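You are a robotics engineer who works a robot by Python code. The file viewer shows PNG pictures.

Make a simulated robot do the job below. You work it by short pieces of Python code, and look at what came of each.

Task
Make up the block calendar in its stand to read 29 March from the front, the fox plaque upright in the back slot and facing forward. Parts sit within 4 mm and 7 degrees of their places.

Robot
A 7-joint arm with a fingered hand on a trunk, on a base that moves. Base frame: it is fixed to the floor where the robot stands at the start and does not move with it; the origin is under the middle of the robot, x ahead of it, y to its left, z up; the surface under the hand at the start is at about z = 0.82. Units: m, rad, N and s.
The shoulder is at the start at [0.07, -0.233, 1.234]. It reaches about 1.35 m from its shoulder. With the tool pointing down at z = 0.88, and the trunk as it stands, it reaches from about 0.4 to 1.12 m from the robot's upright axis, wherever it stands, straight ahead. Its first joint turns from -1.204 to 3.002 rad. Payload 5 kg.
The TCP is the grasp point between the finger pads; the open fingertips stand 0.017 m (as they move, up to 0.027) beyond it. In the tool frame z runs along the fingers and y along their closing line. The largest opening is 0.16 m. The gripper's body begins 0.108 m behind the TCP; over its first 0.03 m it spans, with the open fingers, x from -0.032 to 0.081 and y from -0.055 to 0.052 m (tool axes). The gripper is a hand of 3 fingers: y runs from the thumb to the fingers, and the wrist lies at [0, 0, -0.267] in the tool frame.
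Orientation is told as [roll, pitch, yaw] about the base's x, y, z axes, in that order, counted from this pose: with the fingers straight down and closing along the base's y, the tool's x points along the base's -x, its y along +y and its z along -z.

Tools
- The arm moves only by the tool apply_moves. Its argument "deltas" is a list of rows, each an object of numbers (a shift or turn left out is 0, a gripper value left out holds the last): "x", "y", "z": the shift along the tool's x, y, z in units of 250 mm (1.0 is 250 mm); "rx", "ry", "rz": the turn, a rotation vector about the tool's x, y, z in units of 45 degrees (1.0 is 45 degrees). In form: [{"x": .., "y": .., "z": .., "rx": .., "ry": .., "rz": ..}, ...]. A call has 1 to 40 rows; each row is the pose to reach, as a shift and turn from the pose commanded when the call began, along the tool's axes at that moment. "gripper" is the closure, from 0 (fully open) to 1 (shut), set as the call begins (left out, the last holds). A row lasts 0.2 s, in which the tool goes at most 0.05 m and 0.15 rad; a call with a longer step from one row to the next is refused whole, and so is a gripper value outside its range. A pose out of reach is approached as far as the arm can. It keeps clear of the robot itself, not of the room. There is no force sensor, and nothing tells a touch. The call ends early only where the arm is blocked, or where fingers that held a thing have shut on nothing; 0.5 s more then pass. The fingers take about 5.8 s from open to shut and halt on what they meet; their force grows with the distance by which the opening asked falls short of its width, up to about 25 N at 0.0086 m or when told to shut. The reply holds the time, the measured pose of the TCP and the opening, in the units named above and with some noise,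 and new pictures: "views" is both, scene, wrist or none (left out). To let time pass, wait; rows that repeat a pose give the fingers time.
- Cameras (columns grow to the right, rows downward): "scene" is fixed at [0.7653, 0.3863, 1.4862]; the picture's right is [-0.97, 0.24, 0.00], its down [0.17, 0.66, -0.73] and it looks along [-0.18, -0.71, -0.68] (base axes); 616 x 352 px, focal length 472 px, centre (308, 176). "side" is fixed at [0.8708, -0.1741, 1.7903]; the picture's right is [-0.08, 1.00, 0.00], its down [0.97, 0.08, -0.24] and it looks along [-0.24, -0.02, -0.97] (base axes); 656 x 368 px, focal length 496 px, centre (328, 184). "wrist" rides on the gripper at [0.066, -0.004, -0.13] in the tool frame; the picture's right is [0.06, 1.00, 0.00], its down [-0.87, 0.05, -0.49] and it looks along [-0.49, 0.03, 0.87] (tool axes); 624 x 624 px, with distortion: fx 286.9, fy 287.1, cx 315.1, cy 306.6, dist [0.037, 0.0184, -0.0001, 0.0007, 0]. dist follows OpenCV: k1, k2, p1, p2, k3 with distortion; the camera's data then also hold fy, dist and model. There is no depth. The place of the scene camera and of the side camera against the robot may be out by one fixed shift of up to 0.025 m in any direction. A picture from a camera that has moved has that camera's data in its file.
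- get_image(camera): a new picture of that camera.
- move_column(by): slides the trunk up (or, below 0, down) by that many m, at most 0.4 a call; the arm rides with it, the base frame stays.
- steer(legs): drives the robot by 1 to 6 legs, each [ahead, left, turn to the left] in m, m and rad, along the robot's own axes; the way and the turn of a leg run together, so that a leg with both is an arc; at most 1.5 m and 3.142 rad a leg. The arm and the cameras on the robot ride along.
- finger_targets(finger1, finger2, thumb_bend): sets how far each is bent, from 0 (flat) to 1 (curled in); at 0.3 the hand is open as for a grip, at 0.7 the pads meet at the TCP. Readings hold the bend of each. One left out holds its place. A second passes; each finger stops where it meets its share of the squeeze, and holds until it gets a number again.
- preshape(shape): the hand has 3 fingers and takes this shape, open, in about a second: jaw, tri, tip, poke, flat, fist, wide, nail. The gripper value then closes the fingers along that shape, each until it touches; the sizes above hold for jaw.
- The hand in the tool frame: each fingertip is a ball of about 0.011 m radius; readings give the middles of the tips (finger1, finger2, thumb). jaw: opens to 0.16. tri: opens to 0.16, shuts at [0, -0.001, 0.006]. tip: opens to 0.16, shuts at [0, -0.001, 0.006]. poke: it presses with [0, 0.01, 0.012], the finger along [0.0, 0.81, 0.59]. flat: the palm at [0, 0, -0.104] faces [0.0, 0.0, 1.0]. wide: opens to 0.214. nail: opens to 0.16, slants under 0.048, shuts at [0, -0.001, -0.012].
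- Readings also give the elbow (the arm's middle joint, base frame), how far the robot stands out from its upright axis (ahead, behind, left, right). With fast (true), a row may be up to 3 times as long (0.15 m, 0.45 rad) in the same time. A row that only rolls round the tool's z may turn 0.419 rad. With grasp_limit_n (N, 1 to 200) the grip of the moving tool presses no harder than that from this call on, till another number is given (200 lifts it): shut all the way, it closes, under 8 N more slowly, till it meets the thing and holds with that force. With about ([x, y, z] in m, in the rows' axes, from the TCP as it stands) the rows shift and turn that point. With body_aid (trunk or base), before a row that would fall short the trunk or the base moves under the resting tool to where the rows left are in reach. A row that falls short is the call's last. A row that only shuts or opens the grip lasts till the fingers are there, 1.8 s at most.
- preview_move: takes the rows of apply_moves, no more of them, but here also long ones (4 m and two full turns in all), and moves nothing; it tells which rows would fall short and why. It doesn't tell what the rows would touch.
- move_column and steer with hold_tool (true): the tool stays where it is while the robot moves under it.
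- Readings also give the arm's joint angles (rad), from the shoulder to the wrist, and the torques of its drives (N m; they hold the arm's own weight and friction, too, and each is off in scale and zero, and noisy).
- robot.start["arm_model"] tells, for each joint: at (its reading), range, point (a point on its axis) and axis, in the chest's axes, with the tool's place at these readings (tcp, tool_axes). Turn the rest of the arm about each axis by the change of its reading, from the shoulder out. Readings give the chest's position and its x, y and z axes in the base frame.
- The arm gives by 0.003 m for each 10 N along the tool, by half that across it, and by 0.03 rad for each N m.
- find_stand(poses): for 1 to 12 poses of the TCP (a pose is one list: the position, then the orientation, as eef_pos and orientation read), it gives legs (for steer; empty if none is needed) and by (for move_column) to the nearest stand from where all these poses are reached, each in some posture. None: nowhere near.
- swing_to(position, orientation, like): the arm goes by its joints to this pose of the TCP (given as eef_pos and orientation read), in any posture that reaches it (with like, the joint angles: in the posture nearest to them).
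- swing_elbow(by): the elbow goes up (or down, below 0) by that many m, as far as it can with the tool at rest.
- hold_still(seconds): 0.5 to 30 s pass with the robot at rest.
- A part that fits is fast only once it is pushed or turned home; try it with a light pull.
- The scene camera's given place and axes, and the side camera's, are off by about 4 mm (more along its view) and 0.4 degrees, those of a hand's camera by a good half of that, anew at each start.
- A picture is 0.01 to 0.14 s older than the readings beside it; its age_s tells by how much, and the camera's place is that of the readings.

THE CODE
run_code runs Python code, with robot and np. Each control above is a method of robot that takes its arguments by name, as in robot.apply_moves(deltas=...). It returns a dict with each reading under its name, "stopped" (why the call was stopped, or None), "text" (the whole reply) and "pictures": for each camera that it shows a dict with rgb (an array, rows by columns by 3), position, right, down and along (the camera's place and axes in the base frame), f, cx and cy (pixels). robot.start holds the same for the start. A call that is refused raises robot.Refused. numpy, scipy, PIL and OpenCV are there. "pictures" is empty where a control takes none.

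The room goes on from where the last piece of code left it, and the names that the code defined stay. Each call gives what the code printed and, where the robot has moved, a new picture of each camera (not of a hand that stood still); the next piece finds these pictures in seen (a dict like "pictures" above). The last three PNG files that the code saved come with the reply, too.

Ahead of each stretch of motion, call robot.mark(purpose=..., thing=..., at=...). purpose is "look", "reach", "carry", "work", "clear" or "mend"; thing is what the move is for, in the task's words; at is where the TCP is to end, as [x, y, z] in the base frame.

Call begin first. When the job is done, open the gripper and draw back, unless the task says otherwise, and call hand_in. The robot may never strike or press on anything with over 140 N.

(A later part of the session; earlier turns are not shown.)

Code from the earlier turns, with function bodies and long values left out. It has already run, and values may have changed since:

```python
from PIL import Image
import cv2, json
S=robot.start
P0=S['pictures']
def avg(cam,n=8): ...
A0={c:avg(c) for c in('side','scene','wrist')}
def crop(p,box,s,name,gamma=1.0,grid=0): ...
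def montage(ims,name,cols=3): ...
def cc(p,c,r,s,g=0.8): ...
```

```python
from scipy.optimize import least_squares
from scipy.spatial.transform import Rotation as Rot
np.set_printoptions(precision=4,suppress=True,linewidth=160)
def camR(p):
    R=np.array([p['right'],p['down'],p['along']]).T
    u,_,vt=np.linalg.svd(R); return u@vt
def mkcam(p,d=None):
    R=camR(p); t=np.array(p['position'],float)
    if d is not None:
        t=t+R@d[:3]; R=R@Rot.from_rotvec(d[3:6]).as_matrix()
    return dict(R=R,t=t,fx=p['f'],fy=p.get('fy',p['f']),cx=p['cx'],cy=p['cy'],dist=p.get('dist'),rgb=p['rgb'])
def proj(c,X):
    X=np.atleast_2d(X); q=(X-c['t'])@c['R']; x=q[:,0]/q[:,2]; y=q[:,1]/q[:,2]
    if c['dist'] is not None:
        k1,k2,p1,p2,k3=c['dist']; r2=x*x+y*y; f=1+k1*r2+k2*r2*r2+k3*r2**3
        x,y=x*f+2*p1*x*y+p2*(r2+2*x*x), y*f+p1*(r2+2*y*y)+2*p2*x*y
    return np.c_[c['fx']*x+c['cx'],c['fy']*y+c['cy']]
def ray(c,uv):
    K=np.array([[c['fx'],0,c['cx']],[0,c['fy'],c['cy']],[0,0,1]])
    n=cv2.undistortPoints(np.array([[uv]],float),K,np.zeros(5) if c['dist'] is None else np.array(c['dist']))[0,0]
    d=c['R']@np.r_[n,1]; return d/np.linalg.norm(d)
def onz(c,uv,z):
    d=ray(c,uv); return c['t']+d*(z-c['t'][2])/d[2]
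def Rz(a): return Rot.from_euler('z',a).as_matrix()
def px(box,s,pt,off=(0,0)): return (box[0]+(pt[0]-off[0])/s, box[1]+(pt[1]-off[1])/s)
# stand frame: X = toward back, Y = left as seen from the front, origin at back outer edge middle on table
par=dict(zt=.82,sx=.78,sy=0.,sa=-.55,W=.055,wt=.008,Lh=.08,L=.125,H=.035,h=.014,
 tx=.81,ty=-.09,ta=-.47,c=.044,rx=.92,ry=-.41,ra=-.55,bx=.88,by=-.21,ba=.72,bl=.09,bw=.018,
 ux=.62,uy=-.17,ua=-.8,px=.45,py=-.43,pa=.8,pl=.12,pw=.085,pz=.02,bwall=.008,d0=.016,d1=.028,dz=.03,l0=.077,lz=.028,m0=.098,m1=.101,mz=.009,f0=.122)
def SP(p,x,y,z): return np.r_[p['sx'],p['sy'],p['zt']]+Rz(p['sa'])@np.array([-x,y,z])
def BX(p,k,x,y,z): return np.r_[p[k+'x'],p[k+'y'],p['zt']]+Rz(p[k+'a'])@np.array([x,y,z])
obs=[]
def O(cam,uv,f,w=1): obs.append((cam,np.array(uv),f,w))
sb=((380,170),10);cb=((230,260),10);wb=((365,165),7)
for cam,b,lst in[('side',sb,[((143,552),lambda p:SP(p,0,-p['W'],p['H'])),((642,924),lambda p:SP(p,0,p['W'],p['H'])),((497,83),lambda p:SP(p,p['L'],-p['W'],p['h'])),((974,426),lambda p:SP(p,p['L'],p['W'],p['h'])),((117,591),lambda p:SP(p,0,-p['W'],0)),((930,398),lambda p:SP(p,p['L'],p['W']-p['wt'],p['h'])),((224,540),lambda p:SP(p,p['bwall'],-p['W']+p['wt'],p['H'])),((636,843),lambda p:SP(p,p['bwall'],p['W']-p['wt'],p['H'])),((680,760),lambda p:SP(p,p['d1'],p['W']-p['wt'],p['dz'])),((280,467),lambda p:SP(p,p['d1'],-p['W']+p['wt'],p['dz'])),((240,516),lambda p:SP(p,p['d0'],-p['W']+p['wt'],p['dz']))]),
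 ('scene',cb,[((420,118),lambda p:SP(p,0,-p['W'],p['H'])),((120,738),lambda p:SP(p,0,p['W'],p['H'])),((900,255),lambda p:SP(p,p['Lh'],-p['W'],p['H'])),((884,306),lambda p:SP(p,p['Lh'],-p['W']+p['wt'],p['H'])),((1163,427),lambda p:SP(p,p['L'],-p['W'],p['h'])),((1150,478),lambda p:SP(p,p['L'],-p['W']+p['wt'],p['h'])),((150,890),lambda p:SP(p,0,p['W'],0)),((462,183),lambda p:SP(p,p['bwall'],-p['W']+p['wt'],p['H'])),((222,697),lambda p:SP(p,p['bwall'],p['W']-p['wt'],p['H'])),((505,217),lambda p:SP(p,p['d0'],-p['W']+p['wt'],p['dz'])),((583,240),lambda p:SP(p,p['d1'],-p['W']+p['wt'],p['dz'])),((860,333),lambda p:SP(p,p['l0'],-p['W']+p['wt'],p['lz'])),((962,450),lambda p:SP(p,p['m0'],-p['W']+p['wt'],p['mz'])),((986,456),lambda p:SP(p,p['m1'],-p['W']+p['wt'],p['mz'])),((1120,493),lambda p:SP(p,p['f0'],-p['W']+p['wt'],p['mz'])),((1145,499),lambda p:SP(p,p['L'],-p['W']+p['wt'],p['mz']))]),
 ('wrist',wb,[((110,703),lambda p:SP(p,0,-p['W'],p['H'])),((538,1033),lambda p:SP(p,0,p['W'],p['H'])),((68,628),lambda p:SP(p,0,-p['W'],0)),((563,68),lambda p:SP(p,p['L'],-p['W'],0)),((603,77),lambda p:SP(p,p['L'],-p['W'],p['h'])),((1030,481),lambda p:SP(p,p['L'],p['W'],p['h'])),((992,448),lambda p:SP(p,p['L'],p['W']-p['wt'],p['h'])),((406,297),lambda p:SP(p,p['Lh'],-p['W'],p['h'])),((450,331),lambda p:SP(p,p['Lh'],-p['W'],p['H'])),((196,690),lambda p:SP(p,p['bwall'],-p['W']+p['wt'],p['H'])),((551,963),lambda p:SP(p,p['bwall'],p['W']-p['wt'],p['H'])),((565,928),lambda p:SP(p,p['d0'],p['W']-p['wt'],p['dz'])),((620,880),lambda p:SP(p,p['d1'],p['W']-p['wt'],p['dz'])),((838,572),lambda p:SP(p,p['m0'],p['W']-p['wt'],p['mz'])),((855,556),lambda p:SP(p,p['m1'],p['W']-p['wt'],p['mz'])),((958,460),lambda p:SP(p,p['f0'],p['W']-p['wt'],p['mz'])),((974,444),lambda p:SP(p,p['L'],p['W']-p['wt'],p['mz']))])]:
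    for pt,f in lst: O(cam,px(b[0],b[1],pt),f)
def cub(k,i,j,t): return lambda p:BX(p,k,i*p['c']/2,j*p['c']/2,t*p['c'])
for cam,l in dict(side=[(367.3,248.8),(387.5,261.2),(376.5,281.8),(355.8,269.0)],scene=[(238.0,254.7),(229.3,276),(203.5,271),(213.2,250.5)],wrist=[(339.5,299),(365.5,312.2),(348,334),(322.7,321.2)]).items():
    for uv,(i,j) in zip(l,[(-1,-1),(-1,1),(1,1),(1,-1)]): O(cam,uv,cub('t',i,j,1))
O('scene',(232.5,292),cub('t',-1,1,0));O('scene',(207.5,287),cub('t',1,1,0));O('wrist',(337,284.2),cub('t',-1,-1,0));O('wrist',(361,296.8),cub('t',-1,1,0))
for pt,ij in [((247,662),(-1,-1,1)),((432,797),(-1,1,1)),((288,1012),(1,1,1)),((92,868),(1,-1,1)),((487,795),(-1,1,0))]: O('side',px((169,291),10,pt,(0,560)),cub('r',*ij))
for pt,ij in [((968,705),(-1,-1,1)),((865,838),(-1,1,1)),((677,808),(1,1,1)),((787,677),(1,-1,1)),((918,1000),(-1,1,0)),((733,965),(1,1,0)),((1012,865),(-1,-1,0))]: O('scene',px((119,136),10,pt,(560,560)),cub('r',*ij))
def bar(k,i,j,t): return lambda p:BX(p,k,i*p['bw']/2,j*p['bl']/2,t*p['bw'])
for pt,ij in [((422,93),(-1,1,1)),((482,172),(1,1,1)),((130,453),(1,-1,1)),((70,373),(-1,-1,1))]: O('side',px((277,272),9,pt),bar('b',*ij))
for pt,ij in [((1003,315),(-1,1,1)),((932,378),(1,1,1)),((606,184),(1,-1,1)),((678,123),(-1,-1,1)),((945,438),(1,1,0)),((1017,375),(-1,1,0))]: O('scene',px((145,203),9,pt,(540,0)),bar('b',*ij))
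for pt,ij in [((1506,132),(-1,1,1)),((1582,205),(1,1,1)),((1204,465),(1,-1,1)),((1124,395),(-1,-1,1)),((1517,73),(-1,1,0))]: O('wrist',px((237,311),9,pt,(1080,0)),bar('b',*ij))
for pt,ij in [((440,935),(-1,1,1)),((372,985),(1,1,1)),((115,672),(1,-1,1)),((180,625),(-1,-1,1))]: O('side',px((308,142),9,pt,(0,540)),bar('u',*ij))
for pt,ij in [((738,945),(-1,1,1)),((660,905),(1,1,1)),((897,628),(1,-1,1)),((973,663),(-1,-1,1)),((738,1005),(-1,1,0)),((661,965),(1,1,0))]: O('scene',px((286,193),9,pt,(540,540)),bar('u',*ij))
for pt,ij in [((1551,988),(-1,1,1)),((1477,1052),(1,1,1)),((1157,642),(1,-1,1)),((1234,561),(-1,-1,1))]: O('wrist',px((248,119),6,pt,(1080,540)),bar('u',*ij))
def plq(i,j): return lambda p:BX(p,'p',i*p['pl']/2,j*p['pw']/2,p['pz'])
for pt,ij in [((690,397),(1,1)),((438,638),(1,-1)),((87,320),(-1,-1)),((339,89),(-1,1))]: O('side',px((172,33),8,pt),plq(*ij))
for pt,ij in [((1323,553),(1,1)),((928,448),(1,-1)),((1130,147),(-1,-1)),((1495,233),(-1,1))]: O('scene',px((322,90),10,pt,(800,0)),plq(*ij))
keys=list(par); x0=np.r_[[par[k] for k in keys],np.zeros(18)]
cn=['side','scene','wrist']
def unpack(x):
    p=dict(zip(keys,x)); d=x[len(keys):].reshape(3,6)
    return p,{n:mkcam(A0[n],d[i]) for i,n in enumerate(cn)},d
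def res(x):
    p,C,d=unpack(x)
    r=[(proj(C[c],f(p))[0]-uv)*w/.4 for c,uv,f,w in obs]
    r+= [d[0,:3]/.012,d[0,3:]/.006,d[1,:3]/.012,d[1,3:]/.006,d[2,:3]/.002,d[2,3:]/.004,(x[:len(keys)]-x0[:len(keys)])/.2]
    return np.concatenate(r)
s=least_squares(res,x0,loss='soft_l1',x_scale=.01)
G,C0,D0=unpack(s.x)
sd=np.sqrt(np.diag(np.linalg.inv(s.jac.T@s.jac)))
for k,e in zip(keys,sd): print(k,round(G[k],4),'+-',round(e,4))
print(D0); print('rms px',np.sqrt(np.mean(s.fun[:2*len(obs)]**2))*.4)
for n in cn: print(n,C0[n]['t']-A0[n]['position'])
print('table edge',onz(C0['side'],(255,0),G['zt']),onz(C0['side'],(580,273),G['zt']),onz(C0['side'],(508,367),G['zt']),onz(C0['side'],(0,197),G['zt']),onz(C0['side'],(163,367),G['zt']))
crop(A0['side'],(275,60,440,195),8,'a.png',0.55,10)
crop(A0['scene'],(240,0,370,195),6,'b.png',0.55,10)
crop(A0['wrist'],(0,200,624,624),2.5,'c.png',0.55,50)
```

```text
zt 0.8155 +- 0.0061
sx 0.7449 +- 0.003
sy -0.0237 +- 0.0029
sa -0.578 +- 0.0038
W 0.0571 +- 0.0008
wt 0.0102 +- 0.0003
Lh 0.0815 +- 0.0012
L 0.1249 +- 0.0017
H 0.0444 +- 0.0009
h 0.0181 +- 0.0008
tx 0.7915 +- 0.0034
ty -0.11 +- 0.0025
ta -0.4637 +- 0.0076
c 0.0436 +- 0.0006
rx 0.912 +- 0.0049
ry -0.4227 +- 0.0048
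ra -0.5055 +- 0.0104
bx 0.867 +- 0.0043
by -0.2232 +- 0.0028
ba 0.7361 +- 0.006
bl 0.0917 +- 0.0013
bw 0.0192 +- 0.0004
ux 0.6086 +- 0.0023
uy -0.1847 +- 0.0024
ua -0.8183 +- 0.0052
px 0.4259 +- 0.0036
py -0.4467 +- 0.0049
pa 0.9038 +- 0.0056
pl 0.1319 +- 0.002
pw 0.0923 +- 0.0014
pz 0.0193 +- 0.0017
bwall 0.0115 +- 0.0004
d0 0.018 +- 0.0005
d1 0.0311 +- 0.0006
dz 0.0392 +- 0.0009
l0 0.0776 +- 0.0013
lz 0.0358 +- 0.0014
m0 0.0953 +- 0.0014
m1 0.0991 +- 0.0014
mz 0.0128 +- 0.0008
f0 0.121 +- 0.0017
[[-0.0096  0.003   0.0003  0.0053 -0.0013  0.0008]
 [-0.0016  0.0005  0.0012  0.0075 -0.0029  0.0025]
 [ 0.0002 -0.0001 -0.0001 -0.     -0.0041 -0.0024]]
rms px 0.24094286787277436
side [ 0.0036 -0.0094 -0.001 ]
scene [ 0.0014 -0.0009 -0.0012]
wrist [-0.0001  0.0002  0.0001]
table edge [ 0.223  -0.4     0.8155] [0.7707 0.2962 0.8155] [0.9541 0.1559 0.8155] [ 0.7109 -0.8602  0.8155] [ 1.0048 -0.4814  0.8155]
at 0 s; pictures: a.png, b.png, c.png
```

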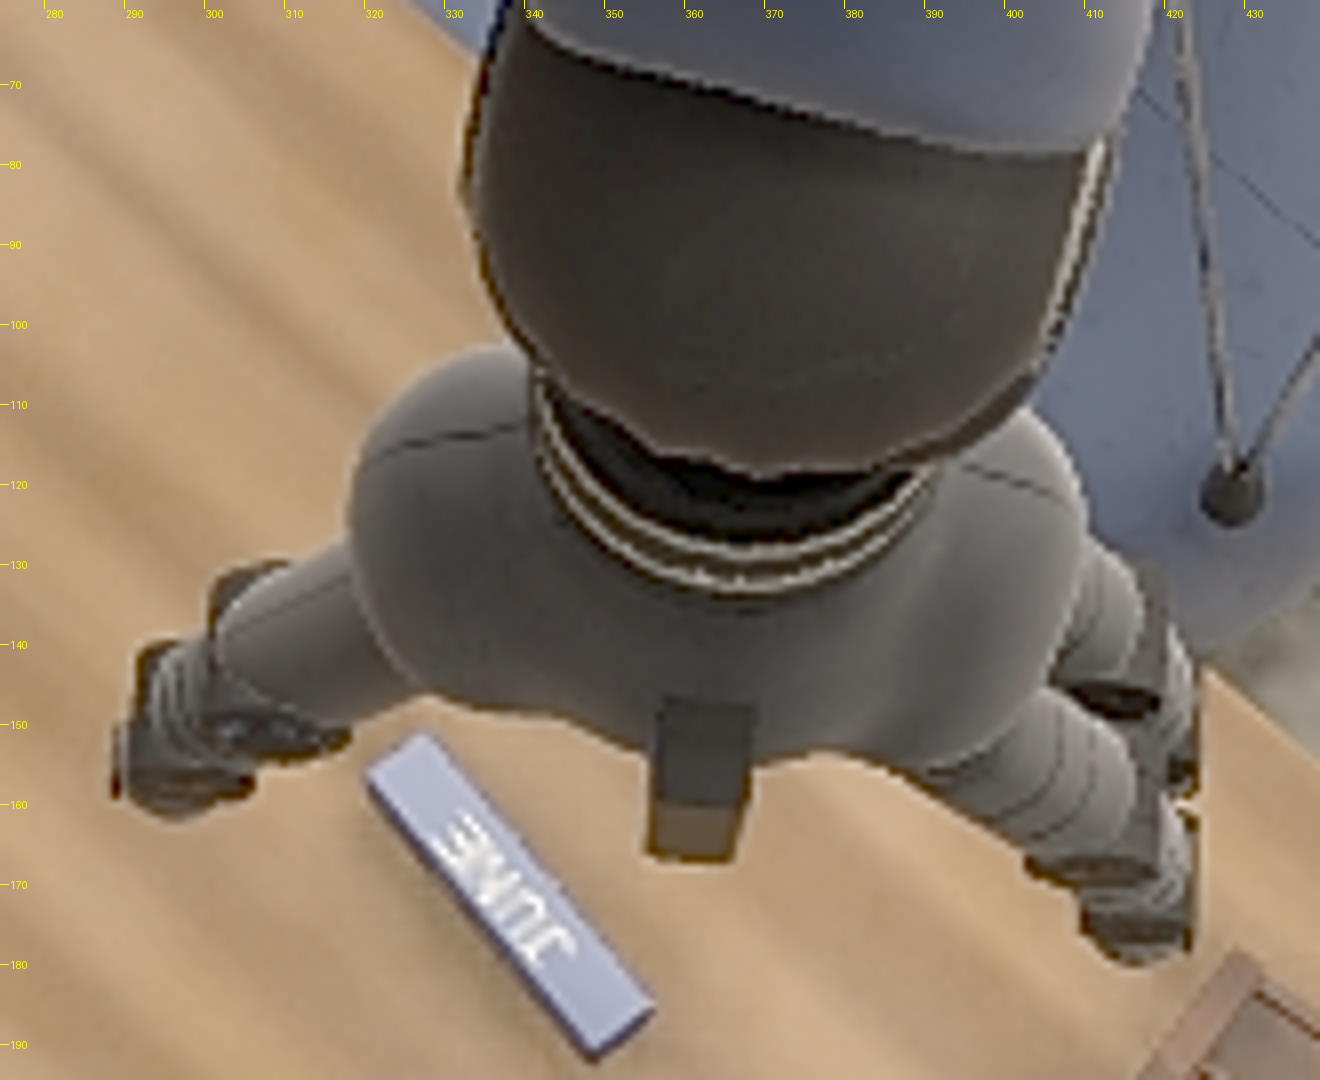

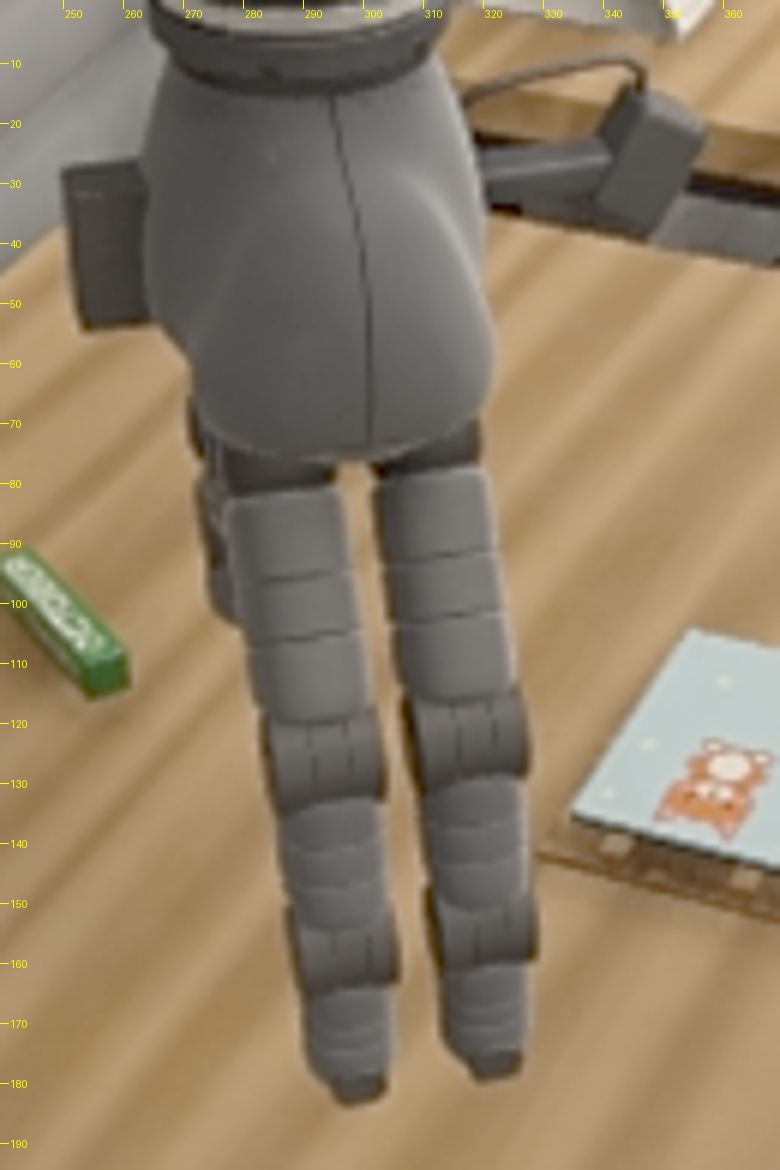

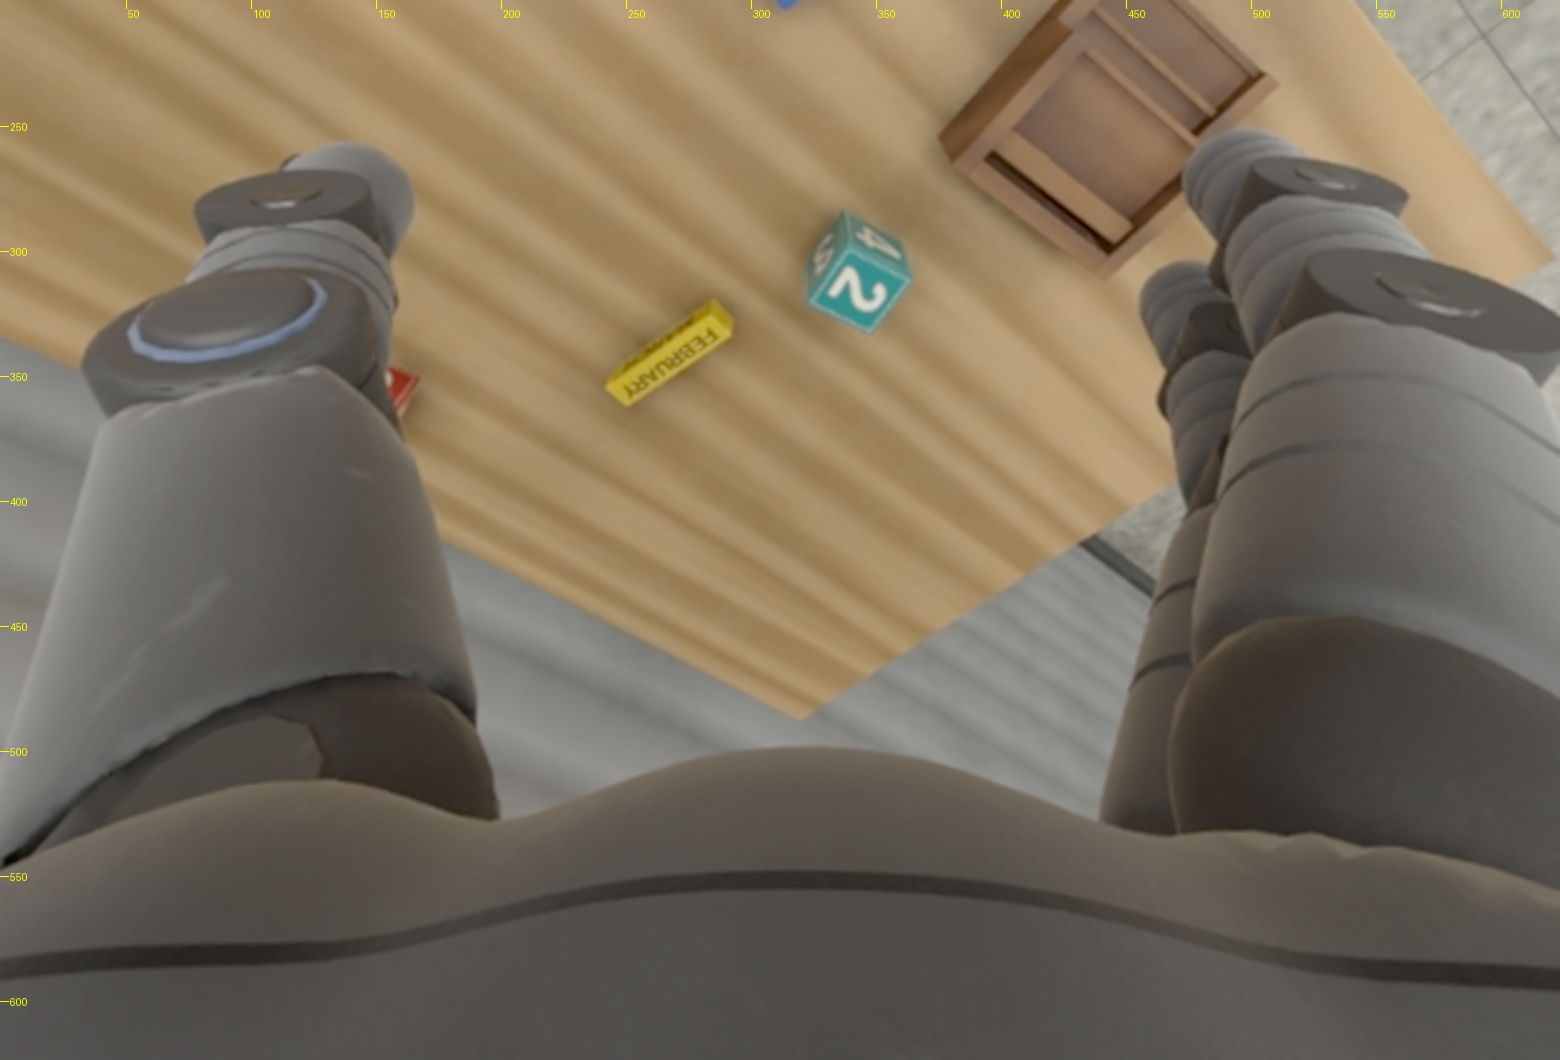

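```python
AM=S['arm_model']; q0=np.array(AM['at']); QL=np.array(AM['range']); PT=np.array(AM['point']); AX=np.array(AM['axis']); AX/=np.linalg.norm(AX,axis=1)[:,None]
CH=np.array(S['chest position']); CR=np.array(S['chest axes']).T
def rod(a,t):
    K=np.array([[0,-a[2],a[1]],[a[2],0,-a[0]],[-a[1],a[0],0]]); return np.eye(3)+np.sin(t)*K+(1-np.cos(t))*K@K
def fk(q,dz=0):
    R=CR.copy(); t=CH+[0,0,dz]; pts=[];axs=[]
    for i in range(7):
        pts.append(R@PT[i]+t); axs.append(R@AX[i]); Ri=rod(AX[i],q[i]-q0[i]); t=t+R@(PT[i]-Ri@PT[i]); R=R@Ri
    return R@np.array(AM['tcp'])+t, R@np.array(AM['tool_axes']).T, np.array(pts),np.array(axs)
R00=np.diag([-1.,1,-1])
def o2R(o): return Rot.from_euler('xyz',o).as_matrix()@R00
def R2o(R): return Rot.from_matrix(R@R00.T).as_euler('xyz')
def tool(z,y):
    z=np.array(z,float);z/=np.linalg.norm(z);y=np.array(y,float);y=y-z*(y@z);y/=np.linalg.norm(y); return np.c_[np.cross(y,z),y,z]
mid=QL.mean(1);hr=(QL[:,1]-QL[:,0])/2
def ik(p,R,q,dz=0,it=80):
    q=q.copy()
    for k in range(it):
        t,Rc,pts,axs=fk(q,dz)
        e=np.r_[p-t,.3*Rot.from_matrix(R@Rc.T).as_rotvec()]
        J=np.r_[np.cross(axs,t-pts).T,.3*axs.T]
        Ji=J.T@np.linalg.inv(J@J.T+1e-4*np.eye(6))
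        u=(q-mid)/hr
        dq=Ji@e+((np.eye(7)-Ji@J)@(-.25*u**7) if k<it-10 else 0)
        m=np.abs(dq).max()
        if m>.3:dq*=.3/m
        q=np.clip(q+dq,QL[:,0],QL[:,1])
    return q,np.linalg.norm(e),(hr-np.abs(q-mid)).min(),pts
def pathik(p0,R0,p1,R1,q,dz=0,n=10):
    rv=Rot.from_matrix(R0.T@R1).as_rotvec(); w=0
    for s_ in np.linspace(0,1,n+1)[1:]:
        q,e,m,pts=ik(p0+(p1-p0)*s_,R0@Rot.from_rotvec(rv*s_).as_matrix(),q,dz,25); w=max(w,e)
    return q,e,m,pts
Z=np.array([0,0,1.]);rad=np.radians
Bk=Rz(G['sa'])[:,0];Lf=Rz(G['sa'])[:,1]
p_0=np.array(S['eef_pos']);R_0=o2R(S['orientation'])
print(fk(q0)[:2])
def test(name,p,R,dzs=(-.2,0,.15,.3)):
    out=[]
    for dz in dzs:
        qs,_,_,_=ik(p_0,R_0,q0,dz,30)
        q,e,m,pts=pathik(p_0,R_0,p,R,qs,dz,6)
        out.append(f"dz{dz:+.2f} "+(f"m{m:.2f} q5-7 {q[4]:.1f},{q[5]:.1f},{q[6]:.1f} ez{pts[3][2]:.2f}" if e<.002 else f"FAIL {e:.3f} q7 {q[6]:.1f}"))
    print(name,' | '.join(out))
T=Rz(G['ta']);pt_=BX(G,'t',0,0,.033)
for a in(0,20,35,45): test(f'teal grasp {a}',pt_,tool(-Z*np.cos(rad(a))-T[:,1]*np.sin(rad(a)),T[:,0]))
for a in(45,60,75): test(f'teal place {a}',SP(G,.06,.023,.065),tool(-Z*np.cos(rad(a))+Bk*np.sin(rad(a)),Lf))
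T=Rz(G['ra']);pr_=BX(G,'r',0,0,.033)
for a in(-45,0,20,35,45): test(f'red grasp {a}',pr_,tool(-Z*np.cos(rad(a))-T[:,1]*np.sin(rad(a)),T[:,0]))
for a in(-60,-45,0,20,45): test(f'red place {a}',SP(G,.054,-.023,.065),tool(-Z*np.cos(rad(a))-Lf*np.sin(rad(a)),-Bk))
for s_ in(1,-1): test(f'plaque place {s_}',SP(G,.02,0,.12),tool(Bk,s_*Lf))
```

```text
(array([ 0.6451, -0.1542,  1.0787]), array([[-1.    ,  0.0002,  0.0033],
       [ 0.0001,  1.    , -0.0028],
       [-0.0033, -0.0028, -1.0001]]))
teal grasp 0 dz-0.20 FAIL 0.058 q7 3.0 | dz+0.00 FAIL 0.052 q7 3.0 | dz+0.15 FAIL 0.023 q7 3.0 | dz+0.30 m0.11 q5-7 -1.3,-0.3,2.9 ez1.32
teal grasp 20 dz-0.20 FAIL 0.029 q7 3.0 | dz+0.00 FAIL 0.056 q7 3.0 | dz+0.15 FAIL 0.042 q7 3.0 | dz+0.30 FAIL 0.002 q7 3.0
teal grasp 35 dz-0.20 FAIL 0.017 q7 2.9 | dz+0.00 FAIL 0.028 q7 3.0 | dz+0.15 FAIL 0.027 q7 3.0 | dz+0.30 FAIL 0.015 q7 2.9
teal grasp 45 dz-0.20 FAIL 0.173 q7 2.7 | dz+0.00 FAIL 0.089 q7 2.9 | dz+0.15 FAIL 0.083 q7 2.9 | dz+0.30 FAIL 0.177 q7 2.7
teal place 45 dz-0.20 m0.17 q5-7 -1.3,0.1,2.5 ez1.43 | dz+0.00 m0.11 q5-7 -1.4,-0.2,2.7 ez1.47 | dz+0.15 m0.05 q5-7 -1.4,-0.4,2.7 ez1.46 | dz+0.30 m0.00 q5-7 -1.5,-0.6,2.6 ez1.44
teal place 60 dz-0.20 m0.08 q5-7 -1.4,-0.0,2.7 ez1.42 | dz+0.00 FAIL 0.013 q7 2.9 | dz+0.15 FAIL 0.043 q7 3.0 | dz+0.30 FAIL 0.066 q7 2.9
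teal place 75 dz-0.20 FAIL 0.051 q7 2.9 | dz+0.00 FAIL 0.120 q7 3.0 | dz+0.15 FAIL 0.142 q7 3.0 | dz+0.30 FAIL 0.186 q7 3.0
red grasp -45 dz-0.20 m0.41 q5-7 -1.1,0.5,2.6 ez1.05 | dz+0.00 m0.54 q5-7 -0.9,0.4,2.5 ez1.15 | dz+0.15 m0.64 q5-7 -0.8,0.4,2.3 ez1.22 | dz+0.30 m0.68 q5-7 -0.8,0.4,2.1 ez1.29
red grasp 0 dz-0.20 m0.08 q5-7 -1.4,0.5,2.6 ez1.25 | dz+0.00 m0.15 q5-7 -1.3,0.2,2.6 ez1.30 | dz+0.15 m0.20 q5-7 -1.3,0.1,2.5 ez1.33 | dz+0.30 m0.27 q5-7 -1.2,-0.1,2.4 ez1.37
red grasp 20 dz-0.20 m0.00 q5-7 -1.5,0.6,2.5 ez1.28 | dz+0.00 m0.02 q5-7 -1.4,0.3,2.6 ez1.33 | dz+0.15 m0.06 q5-7 -1.4,0.1,2.6 ez1.36 | dz+0.30 m0.10 q5-7 -1.4,-0.0,2.4 ez1.37
red grasp 35 dz-0.20 FAIL 0.149 q7 2.4 | dz+0.00 FAIL 0.034 q7 2.6 | dz+0.15 FAIL 0.020 q7 2.5 | dz+0.30 FAIL 0.248 q7 2.6
red grasp 45 dz-0.20 FAIL 0.253 q7 2.3 | dz+0.00 FAIL 0.144 q7 2.4 | dz+0.15 FAIL 0.197 q7 2.4 | dz+0.30 FAIL 0.457 q7 2.7
red place -60 dz-0.20 m0.18 q5-7 -0.6,-0.3,0.2 ez1.05 | dz+0.00 m0.27 q5-7 -0.3,-0.4,-0.2 ez1.11 | dz+0.15 m0.44 q5-7 -0.2,-0.3,-0.5 ez1.16 | dz+0.30 m0.68 q5-7 -0.0,-0.2,-0.7 ez1.23
red place -45 dz-0.20 m0.24 q5-7 -0.9,-0.1,0.4 ez1.13 | dz+0.00 m0.29 q5-7 -0.7,-0.4,0.1 ez1.17 | dz+0.15 m0.43 q5-7 -0.5,-0.4,-0.2 ez1.20 | dz+0.30 m0.63 q5-7 -0.3,-0.4,-0.5 ez1.26
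red place 0 dz-0.20 m0.30 q5-7 -1.2,0.5,0.5 ez1.35 | dz+0.00 m0.31 q5-7 -1.2,0.2,0.5 ez1.40 | dz+0.15 m0.31 q5-7 -1.2,-0.0,0.5 ez1.41 | dz+0.30 m0.32 q5-7 -1.1,-0.2,0.3 ez1.42
red place 20 dz-0.20 m0.21 q5-7 -1.3,0.8,0.4 ez1.40 | dz+0.00 m0.22 q5-7 -1.2,0.5,0.5 ez1.45 | dz+0.15 m0.21 q5-7 -1.3,0.3,0.4 ez1.46 | dz+0.30 m0.19 q5-7 -1.3,0.1,0.3 ez1.47
red place 45 dz-0.20 FAIL 0.097 q7 -0.2 | dz+0.00 FAIL 0.003 q7 0.1 | dz+0.15 FAIL 0.007 q7 0.1 | dz+0.30 FAIL 0.054 q7 0.0
plaque place 1 dz-0.20 FAIL 0.112 q7 3.0 | dz+0.00 FAIL 0.176 q7 3.0 | dz+0.15 FAIL 0.233 q7 3.0 | dz+0.30 FAIL 0.293 q7 3.0
plaque place -1 dz-0.20 FAIL 0.116 q7 -0.1 | dz+0.00 FAIL 0.202 q7 0.1 | dz+0.15 FAIL 0.261 q7 0.1 | dz+0.30 FAIL 0.314 q7 0.0
at 0 s; pictures: none, as the robot has not moved
```

```python
import time,itertools
def lean(d,a): return -Z*np.cos(rad(a))-np.array(d)*np.sin(rad(a))
def dirv(a): return np.array([np.cos(rad(a)),np.sin(rad(a)),0])
Tt=Rz(G['ta']);Tr=Rz(G['ra']);Tb=Rz(G['ba']);Tp=Rz(G['pa'])
KP=[('barG',BX(G,'b',0,0,.03),tool(-Z,Tb[:,1])),('barP',SP(G,.11,0,.04),tool(-Z,Lf)),
('tG',pt_,tool(lean(Tt[:,1],50),-Tt[:,0])),('tP',SP(G,.06,.023,.075),tool(lean(-Bk,40),Lf)),
('rG',pr_,tool(lean(Tr[:,1],30),-Tr[:,0])),('rP',SP(G,.054,-.03,.075),tool(lean(-Lf,40),-Bk)),
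('pG',BX(G,'p',.04,0,.035),tool(-Z,Tp[:,1])),('pH',SP(G,.03,0,.21),tool(Bk,Lf)),('pP',SP(G,.03,0,.115),tool(Bk,Lf))]
eT=np.array([.618,.786,0]);nT=np.array([.786,-.618,0])
def evalbase(s_,d_,hd,dz,KP=KP,verb=False):
    b=eT*s_+nT*(.4225-d_);Rb=Rz(hd); ms=[]
    for n,p,R in KP:
        q,e,m,pts=ik(Rb.T@(p-b),Rb.T@R,q0,dz,45)
        if e>.002: m=-e
        ms.append(m)
        if verb: print(n,round(m,2),q.round(2),'elbow',(Rb@pts[3]+b).round(2))
    return np.array(ms)
t0=time.time();rs=[]
sub=[KP[i] for i in(2,4,6,7,8)]
for s_,d_,hd,dz in itertools.product((.2,.4,.6,.75),(.45,.55,.65),(0,-.35,-.7,-1.05),(-.15,0,.15)):
    ms=evalbase(s_,d_,hd,dz,sub); rs.append((ms.min(),s_,d_,hd,dz,ms.round(2)))
rs.sort(key=lambda r:-r[0])
for r in rs[:30]: print(r)
print(time.time()-t0)
```

```text
(np.float64(-0.06636618469404991), 0.6, 0.55, -0.35, 0, array([-0.04,  0.03, -0.02, -0.07, -0.06]))
(np.float64(-0.08529094296876709), 0.6, 0.45, -1.05, 0, array([-0.02, -0.09,  0.21,  0.02, -0.01]))
(np.float64(-0.09536261115892239), 0.6, 0.65, 0, 0.15, array([-0.02, -0.04,  0.43, -0.07, -0.1 ]))
(np.float64(-0.09922071637780143), 0.75, 0.45, -0.7, 0, array([ 0.  ,  0.08,  0.06, -0.08, -0.1 ]))
(np.float64(-0.11108598769672424), 0.6, 0.55, -0.35, 0.15, array([ 0.  ,  0.13,  0.28, -0.09, -0.11]))
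(np.float64(-0.11371826851182114), 0.75, 0.45, -1.05, -0.15, array([ 0.08, -0.11,  0.11, -0.06, -0.02]))
(np.float64(-0.12165285326982461), 0.75, 0.45, -1.05, 0, array([ 0.04, -0.12,  0.18,  0.03,  0.15]))
(np.float64(-0.1235154497299955), 0.75, 0.55, -0.35, 0, array([-0.07,  0.07, -0.02, -0.12, -0.08]))
(np.float64(-0.12508367597690362), 0.75, 0.55, -0.35, 0.15, array([-0.  ,  0.21,  0.3 , -0.12, -0.13]))
(np.float64(-0.12510629648564806), 0.6, 0.65, 0, 0, array([-0.13,  0.05,  0.37, -0.04, -0.04]))
(np.float64(-0.12542918647566753), 0.6, 0.45, -0.7, 0.15, array([ 0.01,  0.1 ,  0.25, -0.11, -0.13]))
(np.float64(-0.1314186198546307), 0.75, 0.45, -0.7, 0.15, array([ 0.01,  0.16,  0.25, -0.13, -0.13]))
(np.float64(-0.1494688140427173), 0.2, 0.45, -0.35, -0.15, array([-0.03, -0.  , -0.  , -0.08, -0.15]))
(np.float64(-0.16548982233522566), 0.6, 0.45, -1.05, -0.15, array([-0.  , -0.08,  0.15, -0.17, -0.02]))
(np.float64(-0.16863862416580627), 0.75, 0.65, 0, 0, array([-0.17, -0.04,  0.38,  0.07, -0.03]))
(np.float64(-0.17388580809600443), 0.75, 0.65, 0, 0.15, array([-0.01, -0.17,  0.49, -0.15, -0.15]))
(np.float64(-0.174167065107488), 0.2, 0.45, 0, -0.15, array([-0.07, -0.04,  0.1 , -0.09, -0.17]))
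(np.float64(-0.186502383442316), 0.75, 0.45, -0.7, -0.15, array([ 0.01,  0.03, -0.02, -0.19, -0.12]))
(np.float64(-0.1992111406291855), 0.75, 0.45, -0.35, 0, array([-0.09,  0.04,  0.25, -0.2 , -0.19]))
(np.float64(-0.2083474227841085), 0.4, 0.45, -0.35, -0.15, array([ 0.01,  0.  , -0.21, -0.12, -0.19]))
(np.float64(-0.208862539269908), 0.4, 0.45, -0.7, -0.15, array([-0.  ,  0.  ,  0.07, -0.11, -0.21]))
(np.float64(-0.2117864913335762), 0.75, 0.55, 0, 0.15, array([-0.07,  0.22,  0.5 , -0.19, -0.21]))
(np.float64(-0.21888315859780075), 0.4, 0.55, -0.35, -0.15, array([-0.04, -0.01, -0.09, -0.15, -0.22]))
(np.float64(-0.22618148021424359), 0.6, 0.55, -0.7, 0, array([ 0.01, -0.23,  0.13,  0.04,  0.  ]))
(np.float64(-0.22625668923641246), 0.2, 0.55, 0, -0.15, array([-0.14, -0.06, -0.04, -0.15, -0.23]))
(np.float64(-0.2284990271155087), 0.6, 0.65, 0, -0.15, array([-0.23, -0.04,  0.41, -0.12, -0.07]))
(np.float64(-0.2308140107246075), 0.6, 0.45, -0.7, -0.15, array([ 0.07,  0.02, -0.01, -0.2 , -0.23]))
(np.float64(-0.23089491608774518), 0.2, 0.45, -0.7, -0.15, array([-0.2 , -0.23,  0.21, -0.16, -0.2 ]))
(np.float64(-0.23372455995822358), 0.75, 0.55, -0.35, -0.15, array([-0.12, -0.01, -0.23, -0.13, -0.11]))
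(np.float64(-0.23986870501826493), 0.6, 0.55, -0.7, -0.15, array([ 0.02, -0.24,  0.03, -0.04, -0.01]))
7.325890779495239
at 0 s; pictures: none, as the robot has not moved
```

```python
SH=PT[1];TC=np.array(AM['tcp']);TA=np.array(AM['tool_axes']).T
u_,_,v_=np.linalg.svd(TA);TA=u_@v_
Wt=TA.T@(PT[5]-TC)
def wrap(a): return (a+np.pi)%(2*np.pi)-np.pi
def cr(a,b): return np.array([a[1]*b[2]-a[2]*b[1],a[2]*b[0]-a[0]*b[2],a[0]*b[1]-a[1]*b[0]])
def sp1(k,a,b):
    a=a-k*(k@a);b=b-k*(k@b); return np.arctan2(k@cr(a,b),a@b)
def sp4(k,p,h,d):
    A=h@p-(h@k)*(k@p);B=h@cr(k,p);C=d-(h@k)*(k@p);r=np.hypot(A,B)
    if abs(C)>r: return []
    f=np.arctan2(B,A);g=np.arccos(C/r); return [f+g,f-g]
Q5=np.linspace(-1.45,1.45,30);R5s=[rod(AX[4],v-q0[4]) for v in Q5]
def ikall(p,R,dz=0):
    p=CR.T@(p-CH-[0,0,dz]);R=CR.T@R;W=p+R@Wt;D=np.linalg.norm(W-SH);k=(W-SH)/D;z7=R@TA.T@AX[6];out=[]
    for q5,R5 in zip(Q5,R5s):
        w=PT[4]+R5@(PT[5]-PT[4])-PT[3];e=PT[3]-SH
        for d4 in sp4(AX[3],w,e,(D*D-w@w-e@e)/2):
            q4=wrap(q0[3]+d4)
            if not QL[3,0]<q4<QL[3,1]: continue
            R4=rod(AX[3],d4);v=(e+R4@w)/D;c_=cr(v,k);s_=np.linalg.norm(c_);Ra=rod(c_/s_,np.arctan2(s_,v@k))
            for sw in sp4(k,Ra@R4@R5@AX[5],z7,AX[5]@AX[6]):
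                Rs=rod(k,sw)@Ra;M=(Rs@R4@R5).T@R@TA.T
                d6=sp1(AX[5],AX[6],M@AX[6]);d7=sp1(AX[6],AX[5],rod(AX[5],-d6)@M@AX[5])
                for d2 in sp4(AX[1],AX[2],AX[0],AX[0]@Rs@AX[2]):
                    R2=rod(AX[1],d2);d1=sp1(AX[0],R2@AX[2],Rs@AX[2]);d3=sp1(AX[2],AX[1],(rod(AX[0],d1)@R2).T@Rs@AX[1])
                    q=mid+wrap(q0+[d1,d2,d3,d4,q5-q0[4],d6,d7]-mid);m=(hr-np.abs(q-mid)).min()
                    el=SH+Rs@e
                    if m>0 and (el[1]<-.25): out.append((m,q,CR@el+CH+[0,0,dz]))
    return sorted(out,key=lambda o:-o[0])
def evalbase(s_,d_,hd,dz,KP=KP,verb=False):
    b=eT*s_+nT*(.4225-d_);Rb=Rz(hd); ms=[]
    for n,p,R in KP:
        o=[x for x in ikall(Rb.T@(p-b),Rb.T@R,dz) if x[2][2]>.95 or (Rb@x[2]+b)@nT<.3]
        ms.append(o[0][0] if o else -1)
        if verb: print(n,*( (round(o[0][0],2),o[0][1].round(2),'elbow',(Rb@o[0][2]+b).round(2)) if o else ['none']))
    return np.array(ms)
evalbase(0,.4225,0,0,KP,True)
t0=time.time();rs=[]
sub=[KP[i] for i in(2,4,6,7,8)]
for s_,d_,hd,dz in itertools.product((0,.2,.4,.6,.75),(.43,.55,.65),(0.3,0,-.35,-.7,-1.05),(-.3,-.15,0,.15)):
    ms=evalbase(s_,d_,hd,dz,sub); rs.append((round(float(ms.min()),2),s_,d_,hd,dz,ms.round(2)))
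rs.sort(key=lambda r:-r[0])
for r in rs[:40]: print(r)
print(time.time()-t0)
```

```text
barG 0.32 [ 1.86  0.52 -2.15  1.51 -1.15  0.28  0.24] elbow [ 0.56 -0.48  1.36]
barP 0.42 [ 1.94  0.25 -2.09  1.95 -1.05  0.18  2.23] elbow [ 0.59 -0.34  1.42]
tG none
tP none
rG 0.02 [ 1.81  0.25 -2.54  0.98 -1.45  0.47 -0.53] elbow [ 0.61 -0.35  1.33]
rP 0.31 [ 1.09  0.8  -1.1   2.21 -1.15 -0.39  0.15] elbow [ 0.45 -0.61  1.06]
pG 0.07 [-1.01  1.84  0.85  2.45 -1.35 -0.05  0.18] elbow [ 0.23 -0.77  1.31]
pH none
pP none
(0.26, 0.75, 0.65, 0.3, 0.15, array([0.58, 0.55, 0.35, 0.26, 0.32]))
(0.25, 0.75, 0.65, 0, 0.15, array([0.29, 0.42, 0.8 , 0.25, 0.4 ]))
(0.16, 0.6, 0.65, 0.3, 0.15, array([0.45, 0.52, 0.69, 0.16, 0.31]))
(0.13, 0.4, 0.65, 0.3, 0.15, array([0.13, 0.53, 0.65, 0.16, 0.32]))
(0.11, 0.75, 0.55, 0, 0.15, array([0.11, 0.62, 0.67, 0.13, 0.29]))
(0.09, 0.75, 0.65, 0.3, 0, array([0.61, 0.62, 0.46, 0.09, 0.21]))
(0.07, 0.75, 0.65, 0, 0, array([0.29, 0.55, 0.62, 0.07, 0.17]))
(0.04, 0.6, 0.55, 0.3, 0.15, array([0.3 , 0.62, 0.67, 0.04, 0.2 ]))
(0.02, 0.75, 0.55, -0.7, 0, array([0.02, 0.44, 0.42, 0.06, 0.18]))
(0.02, 0.75, 0.55, -0.7, 0.15, array([0.02, 0.23, 0.42, 0.27, 0.42]))
(0.0, 0.75, 0.43, -0.7, 0.15, array([0.  , 0.34, 0.42, 0.09, 0.27]))
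(-1.0, 0, 0.43, 0.3, -0.3, array([-1.  ,  0.11,  0.05, -1.  , -1.  ]))
(-1.0, 0, 0.43, 0.3, -0.15, array([-1.  ,  0.14, -1.  , -1.  , -1.  ]))
(-1.0, 0, 0.43, 0.3, 0, array([-1.  ,  0.19, -1.  , -1.  , -1.  ]))
(-1.0, 0, 0.43, 0.3, 0.15, array([-1.  ,  0.35,  0.14, -1.  , -1.  ]))
(-1.0, 0, 0.43, 0, -0.3, array([-1.  , -1.  ,  0.13, -1.  , -1.  ]))
(-1.0, 0, 0.43, 0, -0.15, array([-1.  , -1.  ,  0.05, -1.  , -1.  ]))
(-1.0, 0, 0.43, 0, 0, array([-1.  ,  0.02,  0.08, -1.  , -1.  ]))
(-1.0, 0, 0.43, 0, 0.15, array([-1.  ,  0.02,  0.22, -1.  , -1.  ]))
(-1.0, 0, 0.43, -0.35, -0.3, array([-1.  , -1.  ,  0.25, -1.  , -1.  ]))
(-1.0, 0, 0.43, -0.35, -0.15, array([-1.  , -1.  ,  0.22, -1.  , -1.  ]))
(-1.0, 0, 0.43, -0.35, 0, array([-1.  , -1.  ,  0.24, -1.  , -1.  ]))
(-1.0, 0, 0.43, -0.35, 0.15, array([-1.  , -1.  ,  0.35, -1.  , -1.  ]))
(-1.0, 0, 0.43, -0.7, -0.3, array([-1.  , -1.  ,  0.42, -1.  , -1.  ]))
(-1.0, 0, 0.43, -0.7, -0.15, array([-1.  , -1.  ,  0.41, -1.  , -1.  ]))
(-1.0, 0, 0.43, -0.7, 0, array([-1.  , -1.  ,  0.42, -1.  , -1.  ]))
(-1.0, 0, 0.43, -0.7, 0.15, array([-1.  , -1.  ,  0.42, -1.  , -1.  ]))
(-1.0, 0, 0.43, -1.05, -0.3, array([-1, -1, -1, -1, -1]))
(-1.0, 0, 0.43, -1.05, -0.15, array([-1, -1, -1, -1, -1]))
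(-1.0, 0, 0.43, -1.05, 0, array([-1, -1, -1, -1, -1]))
(-1.0, 0, 0.43, -1.05, 0.15, array([-1, -1, -1, -1, -1]))
(-1.0, 0, 0.55, 0.3, -0.3, array([-1.  ,  0.43,  0.22, -1.  , -1.  ]))
(-1.0, 0, 0.55, 0.3, -0.15, array([-1.  ,  0.49,  0.23, -1.  , -1.  ]))
(-1.0, 0, 0.55, 0.3, 0, array([-1.  ,  0.48,  0.26, -1.  , -1.  ]))
(-1.0, 0, 0.55, 0.3, 0.15, array([-1.  ,  0.43,  0.37, -1.  ,  0.02]))
(-1.0, 0, 0.55, 0, -0.3, array([-1.  ,  0.12,  0.25, -1.  , -1.  ]))
(-1.0, 0, 0.55, 0, -0.15, array([-1.  ,  0.16,  0.32, -1.  , -1.  ]))
(-1.0, 0, 0.55, 0, 0, array([-1.  ,  0.2 ,  0.34, -1.  , -1.  ]))
(-1.0, 0, 0.55, 0, 0.15, array([-1.  ,  0.31,  0.32, -1.  , -1.  ]))
(-1.0, 0, 0.55, -0.35, -0.3, array([-1.  , -1.  ,  0.22, -1.  , -1.  ]))
11.781033277511597
at 0 s; pictures: none, as the robot has not moved
```

```python
t0=time.time();rs=[]
alt=[('tG2',pt_,tool(lean(Tt[:,1],45),Tt[:,0])),('tP2',SP(G,.06,.023,.075),tool(lean(-Bk,45),-Lf)),
('pG2',BX(G,'p',.04,0,.035),tool(-Z,-Tp[:,1])),('pH2',SP(G,.03,0,.21),tool(Bk,-Lf))]
def evalxy(x,y,hd,dz,K,verb=False):
    b=np.array([x,y,0]); return evalbase(b@eT,.4225-b@nT,hd,dz,K,verb)
for x,y,hd,dz in itertools.product((-.2,-.1,0,.1,.2),(0,.15,.3,.45,.6,.75),(0.5,.25,0,-.25),(.18,.28)):
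    if np.array([x,y,0])@nT>.02: continue
    ms=evalxy(x,y,hd,dz,sub); rs.append((round(float(ms.min()),2),x,y,hd,dz,ms.round(2)))
rs.sort(key=lambda r:-r[0])
for r in rs[:45]: print(r,evalxy(*r[1:5],alt).round(2))
print(time.time()-t0)
im=cv2.resize(A0['side']['rgb'],None,fx=2,fy=2)
for y in(0,.3,.6):
    uv=proj(C0['side'],np.array([[.28*np.cos(a),y+.28*np.sin(a),.05] for a in np.linspace(0,6.29,40)]))*2
    cv2.polylines(im,[uv.astype(np.int32)],False,(255,0,0),1)
Image.fromarray(im).save('a.png')
```

```text
(0.38, -0.1, 0.3, 0.5, 0.18, array([0.43, 0.43, 0.58, 0.38, 0.49])) [0.45 0.38 0.52 0.38]
(0.36, 0.2, 0.6, 0.25, 0.28, array([0.4 , 0.46, 0.84, 0.36, 0.44])) [0.42 0.31 0.53 0.36]
(0.34, 0, 0.3, 0.5, 0.28, array([0.34, 0.48, 0.71, 0.4 , 0.42])) [0.32 0.38 0.43 0.4 ]
(0.33, 0.1, 0.45, 0.5, 0.28, array([0.45, 0.58, 0.74, 0.33, 0.48])) [0.45 0.28 0.35 0.33]
(0.27, 0.1, 0.6, 0.5, 0.18, array([0.63, 0.3 , 0.59, 0.27, 0.41])) [0.62 0.27 0.36 0.27]
(0.26, 0, 0.45, 0.5, 0.18, array([0.51, 0.46, 0.72, 0.26, 0.43])) [0.52 0.26 0.53 0.26]
(0.25, 0.2, 0.45, 0.5, 0.28, array([0.39, 0.52, 0.72, 0.25, 0.33])) [0.41 0.19 0.25 0.25]
(0.22, 0, 0.3, 0.5, 0.18, array([0.26, 0.52, 0.61, 0.22, 0.39])) [0.3  0.22 0.47 0.22]
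(0.22, 0.2, 0.6, 0.5, 0.28, array([0.56, 0.53, 0.62, 0.22, 0.31])) [0.59 0.31 0.25 0.22]
(0.19, 0.2, 0.6, 0.5, 0.18, array([0.58, 0.56, 0.42, 0.19, 0.22])) [0.58 0.16 0.25 0.18]
(0.19, 0.2, 0.6, 0.25, 0.18, array([0.39, 0.53, 0.72, 0.19, 0.35])) [0.4  0.16 0.64 0.19]
(0.18, -0.1, 0.15, 0.5, 0.28, array([0.18, 0.45, 0.59, 0.22, 0.22])) [0.22 0.32 0.35 0.22]
(0.15, 0.1, 0.6, 0.25, 0.18, array([0.43, 0.15, 0.69, 0.29, 0.45])) [0.44 0.27 0.69 0.29]
(0.14, 0.1, 0.45, 0.5, 0.18, array([0.45, 0.52, 0.67, 0.14, 0.32])) [0.46 0.11 0.44 0.14]
(0.12, 0, 0.45, 0.25, 0.18, array([0.12, 0.35, 0.68, 0.32, 0.48])) [0.14 0.32 0.68 0.32]
(0.06, 0.1, 0.3, 0.5, 0.28, array([0.06, 0.52, 0.63, 0.29, 0.32])) [0.1  0.24 0.42 0.29]
(0.05, 0.2, 0.45, 0.5, 0.18, array([0.39, 0.58, 0.62, 0.05, 0.25])) [ 0.42 -1.    0.36  0.05]
(0.04, 0.1, 0.3, 0.5, 0.18, array([0.04, 0.59, 0.53, 0.09, 0.28])) [0.15 0.06 0.47 0.09]
(0.03, 0.2, 0.6, 0, 0.28, array([0.03, 0.31, 0.89, 0.4 , 0.57])) [0.11 0.34 0.89 0.4 ]
(0.02, -0.2, 0, 0.5, 0.18, array([0.16, 0.33, 0.46, 0.02, 0.02])) [0.26 0.15 0.39 0.02]
(0.02, -0.1, 0.15, 0.5, 0.18, array([0.02, 0.46, 0.48, 0.22, 0.22])) [0.03 0.15 0.34 0.22]
(0.02, 0, 0.15, 0.5, 0.28, array([0.02, 0.52, 0.47, 0.12, 0.12])) [-1.    0.23  0.36  0.12]
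(0.02, 0.1, 0.15, 0.5, 0.28, array([0.02, 0.55, 0.38, 0.02, 0.02])) [0.05 0.12 0.38 0.02]
(0.02, 0.1, 0.15, 0.25, 0.28, array([0.02, 0.43, 0.37, 0.02, 0.12])) [0.02 0.12 0.37 0.02]
(0.02, 0.1, 0.3, 0.25, 0.28, array([0.02, 0.58, 0.6 , 0.34, 0.42])) [-1.    0.3   0.56  0.34]
(0.02, 0.1, 0.45, 0.25, 0.28, array([0.02, 0.56, 0.75, 0.36, 0.55])) [0.05 0.32 0.65 0.36]
(0.02, 0.1, 0.45, 0, 0.28, array([0.02, 0.45, 0.82, 0.42, 0.6 ])) [0.02 0.4  0.75 0.42]
(0.02, 0.2, 0.3, 0.5, 0.28, array([0.02, 0.55, 0.6 , 0.22, 0.22])) [0.04 0.14 0.41 0.22]
(0.02, 0.2, 0.3, 0.25, 0.28, array([0.02, 0.55, 0.53, 0.25, 0.42])) [0.02 0.18 0.53 0.25]
(0.02, 0.2, 0.3, 0, 0.28, array([0.02, 0.38, 0.54, 0.31, 0.49])) [-1.    0.24  0.54  0.31]
(0.02, 0.2, 0.45, 0.25, 0.28, array([0.02, 0.6 , 0.74, 0.27, 0.46])) [0.01 0.21 0.61 0.27]
(0.02, 0.2, 0.45, 0, 0.28, array([0.02, 0.61, 0.81, 0.31, 0.51])) [-1.    0.26  0.81  0.31]
(0.02, 0.2, 0.45, -0.25, 0.28, array([0.02, 0.54, 0.52, 0.37, 0.56])) [0.02 0.34 0.52 0.37]
(0.02, 0.2, 0.6, -0.25, 0.18, array([0.02, 0.31, 0.42, 0.28, 0.44])) [0.02 0.25 0.38 0.28]
(0.01, 0, 0.3, 0.25, 0.28, array([0.01, 0.48, 0.71, 0.45, 0.46])) [0.02 0.42 0.53 0.45]
(-1.0, -0.2, 0, 0.5, 0.28, array([ 0.1 , -1.  ,  0.58,  0.02,  0.02])) [0.06 0.3  0.38 0.02]
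(-1.0, -0.2, 0, 0.25, 0.18, array([-1.  , -1.  ,  0.32, -1.  , -1.  ])) [-1.    0.2   0.29 -1.  ]
(-1.0, -0.2, 0, 0.25, 0.28, array([-1.  , -1.  ,  0.52, -1.  ,  0.06])) [-1.    0.35  0.25 -1.  ]
(-1.0, -0.2, 0, 0, 0.18, array([-1.  , -1.  ,  0.39,  0.03,  0.08])) [-1.    0.27  0.03  0.03]
(-1.0, -0.2, 0, 0, 0.28, array([-1.  , -1.  ,  0.44,  0.08, -1.  ])) [-1.    0.45  0.12  0.08]
(-1.0, -0.2, 0, -0.25, 0.18, array([-1.  , -1.  ,  0.42, -1.  , -1.  ])) [-1.   -1.    0.05 -1.  ]
(-1.0, -0.2, 0, -0.25, 0.28, array([-1.  , -1.  ,  0.42, -1.  , -1.  ])) [-1.   -1.    0.16 -1.  ]
(-1.0, -0.2, 0.15, 0.5, 0.18, array([ 0.42, -1.  ,  0.63,  0.32,  0.32])) [0.44 0.27 0.32 0.32]
(-1.0, -0.2, 0.15, 0.5, 0.28, array([ 0.2 , -1.  ,  0.75,  0.32,  0.32])) [0.32 0.42 0.38 0.32]
(-1.0, -0.2, 0.15, 0.25, 0.18, array([ 0.19, -1.  ,  0.49,  0.22,  0.22])) [0.25 0.29 0.39 0.22]
10.254639148712158
at 0 s; pictures: a.png
```

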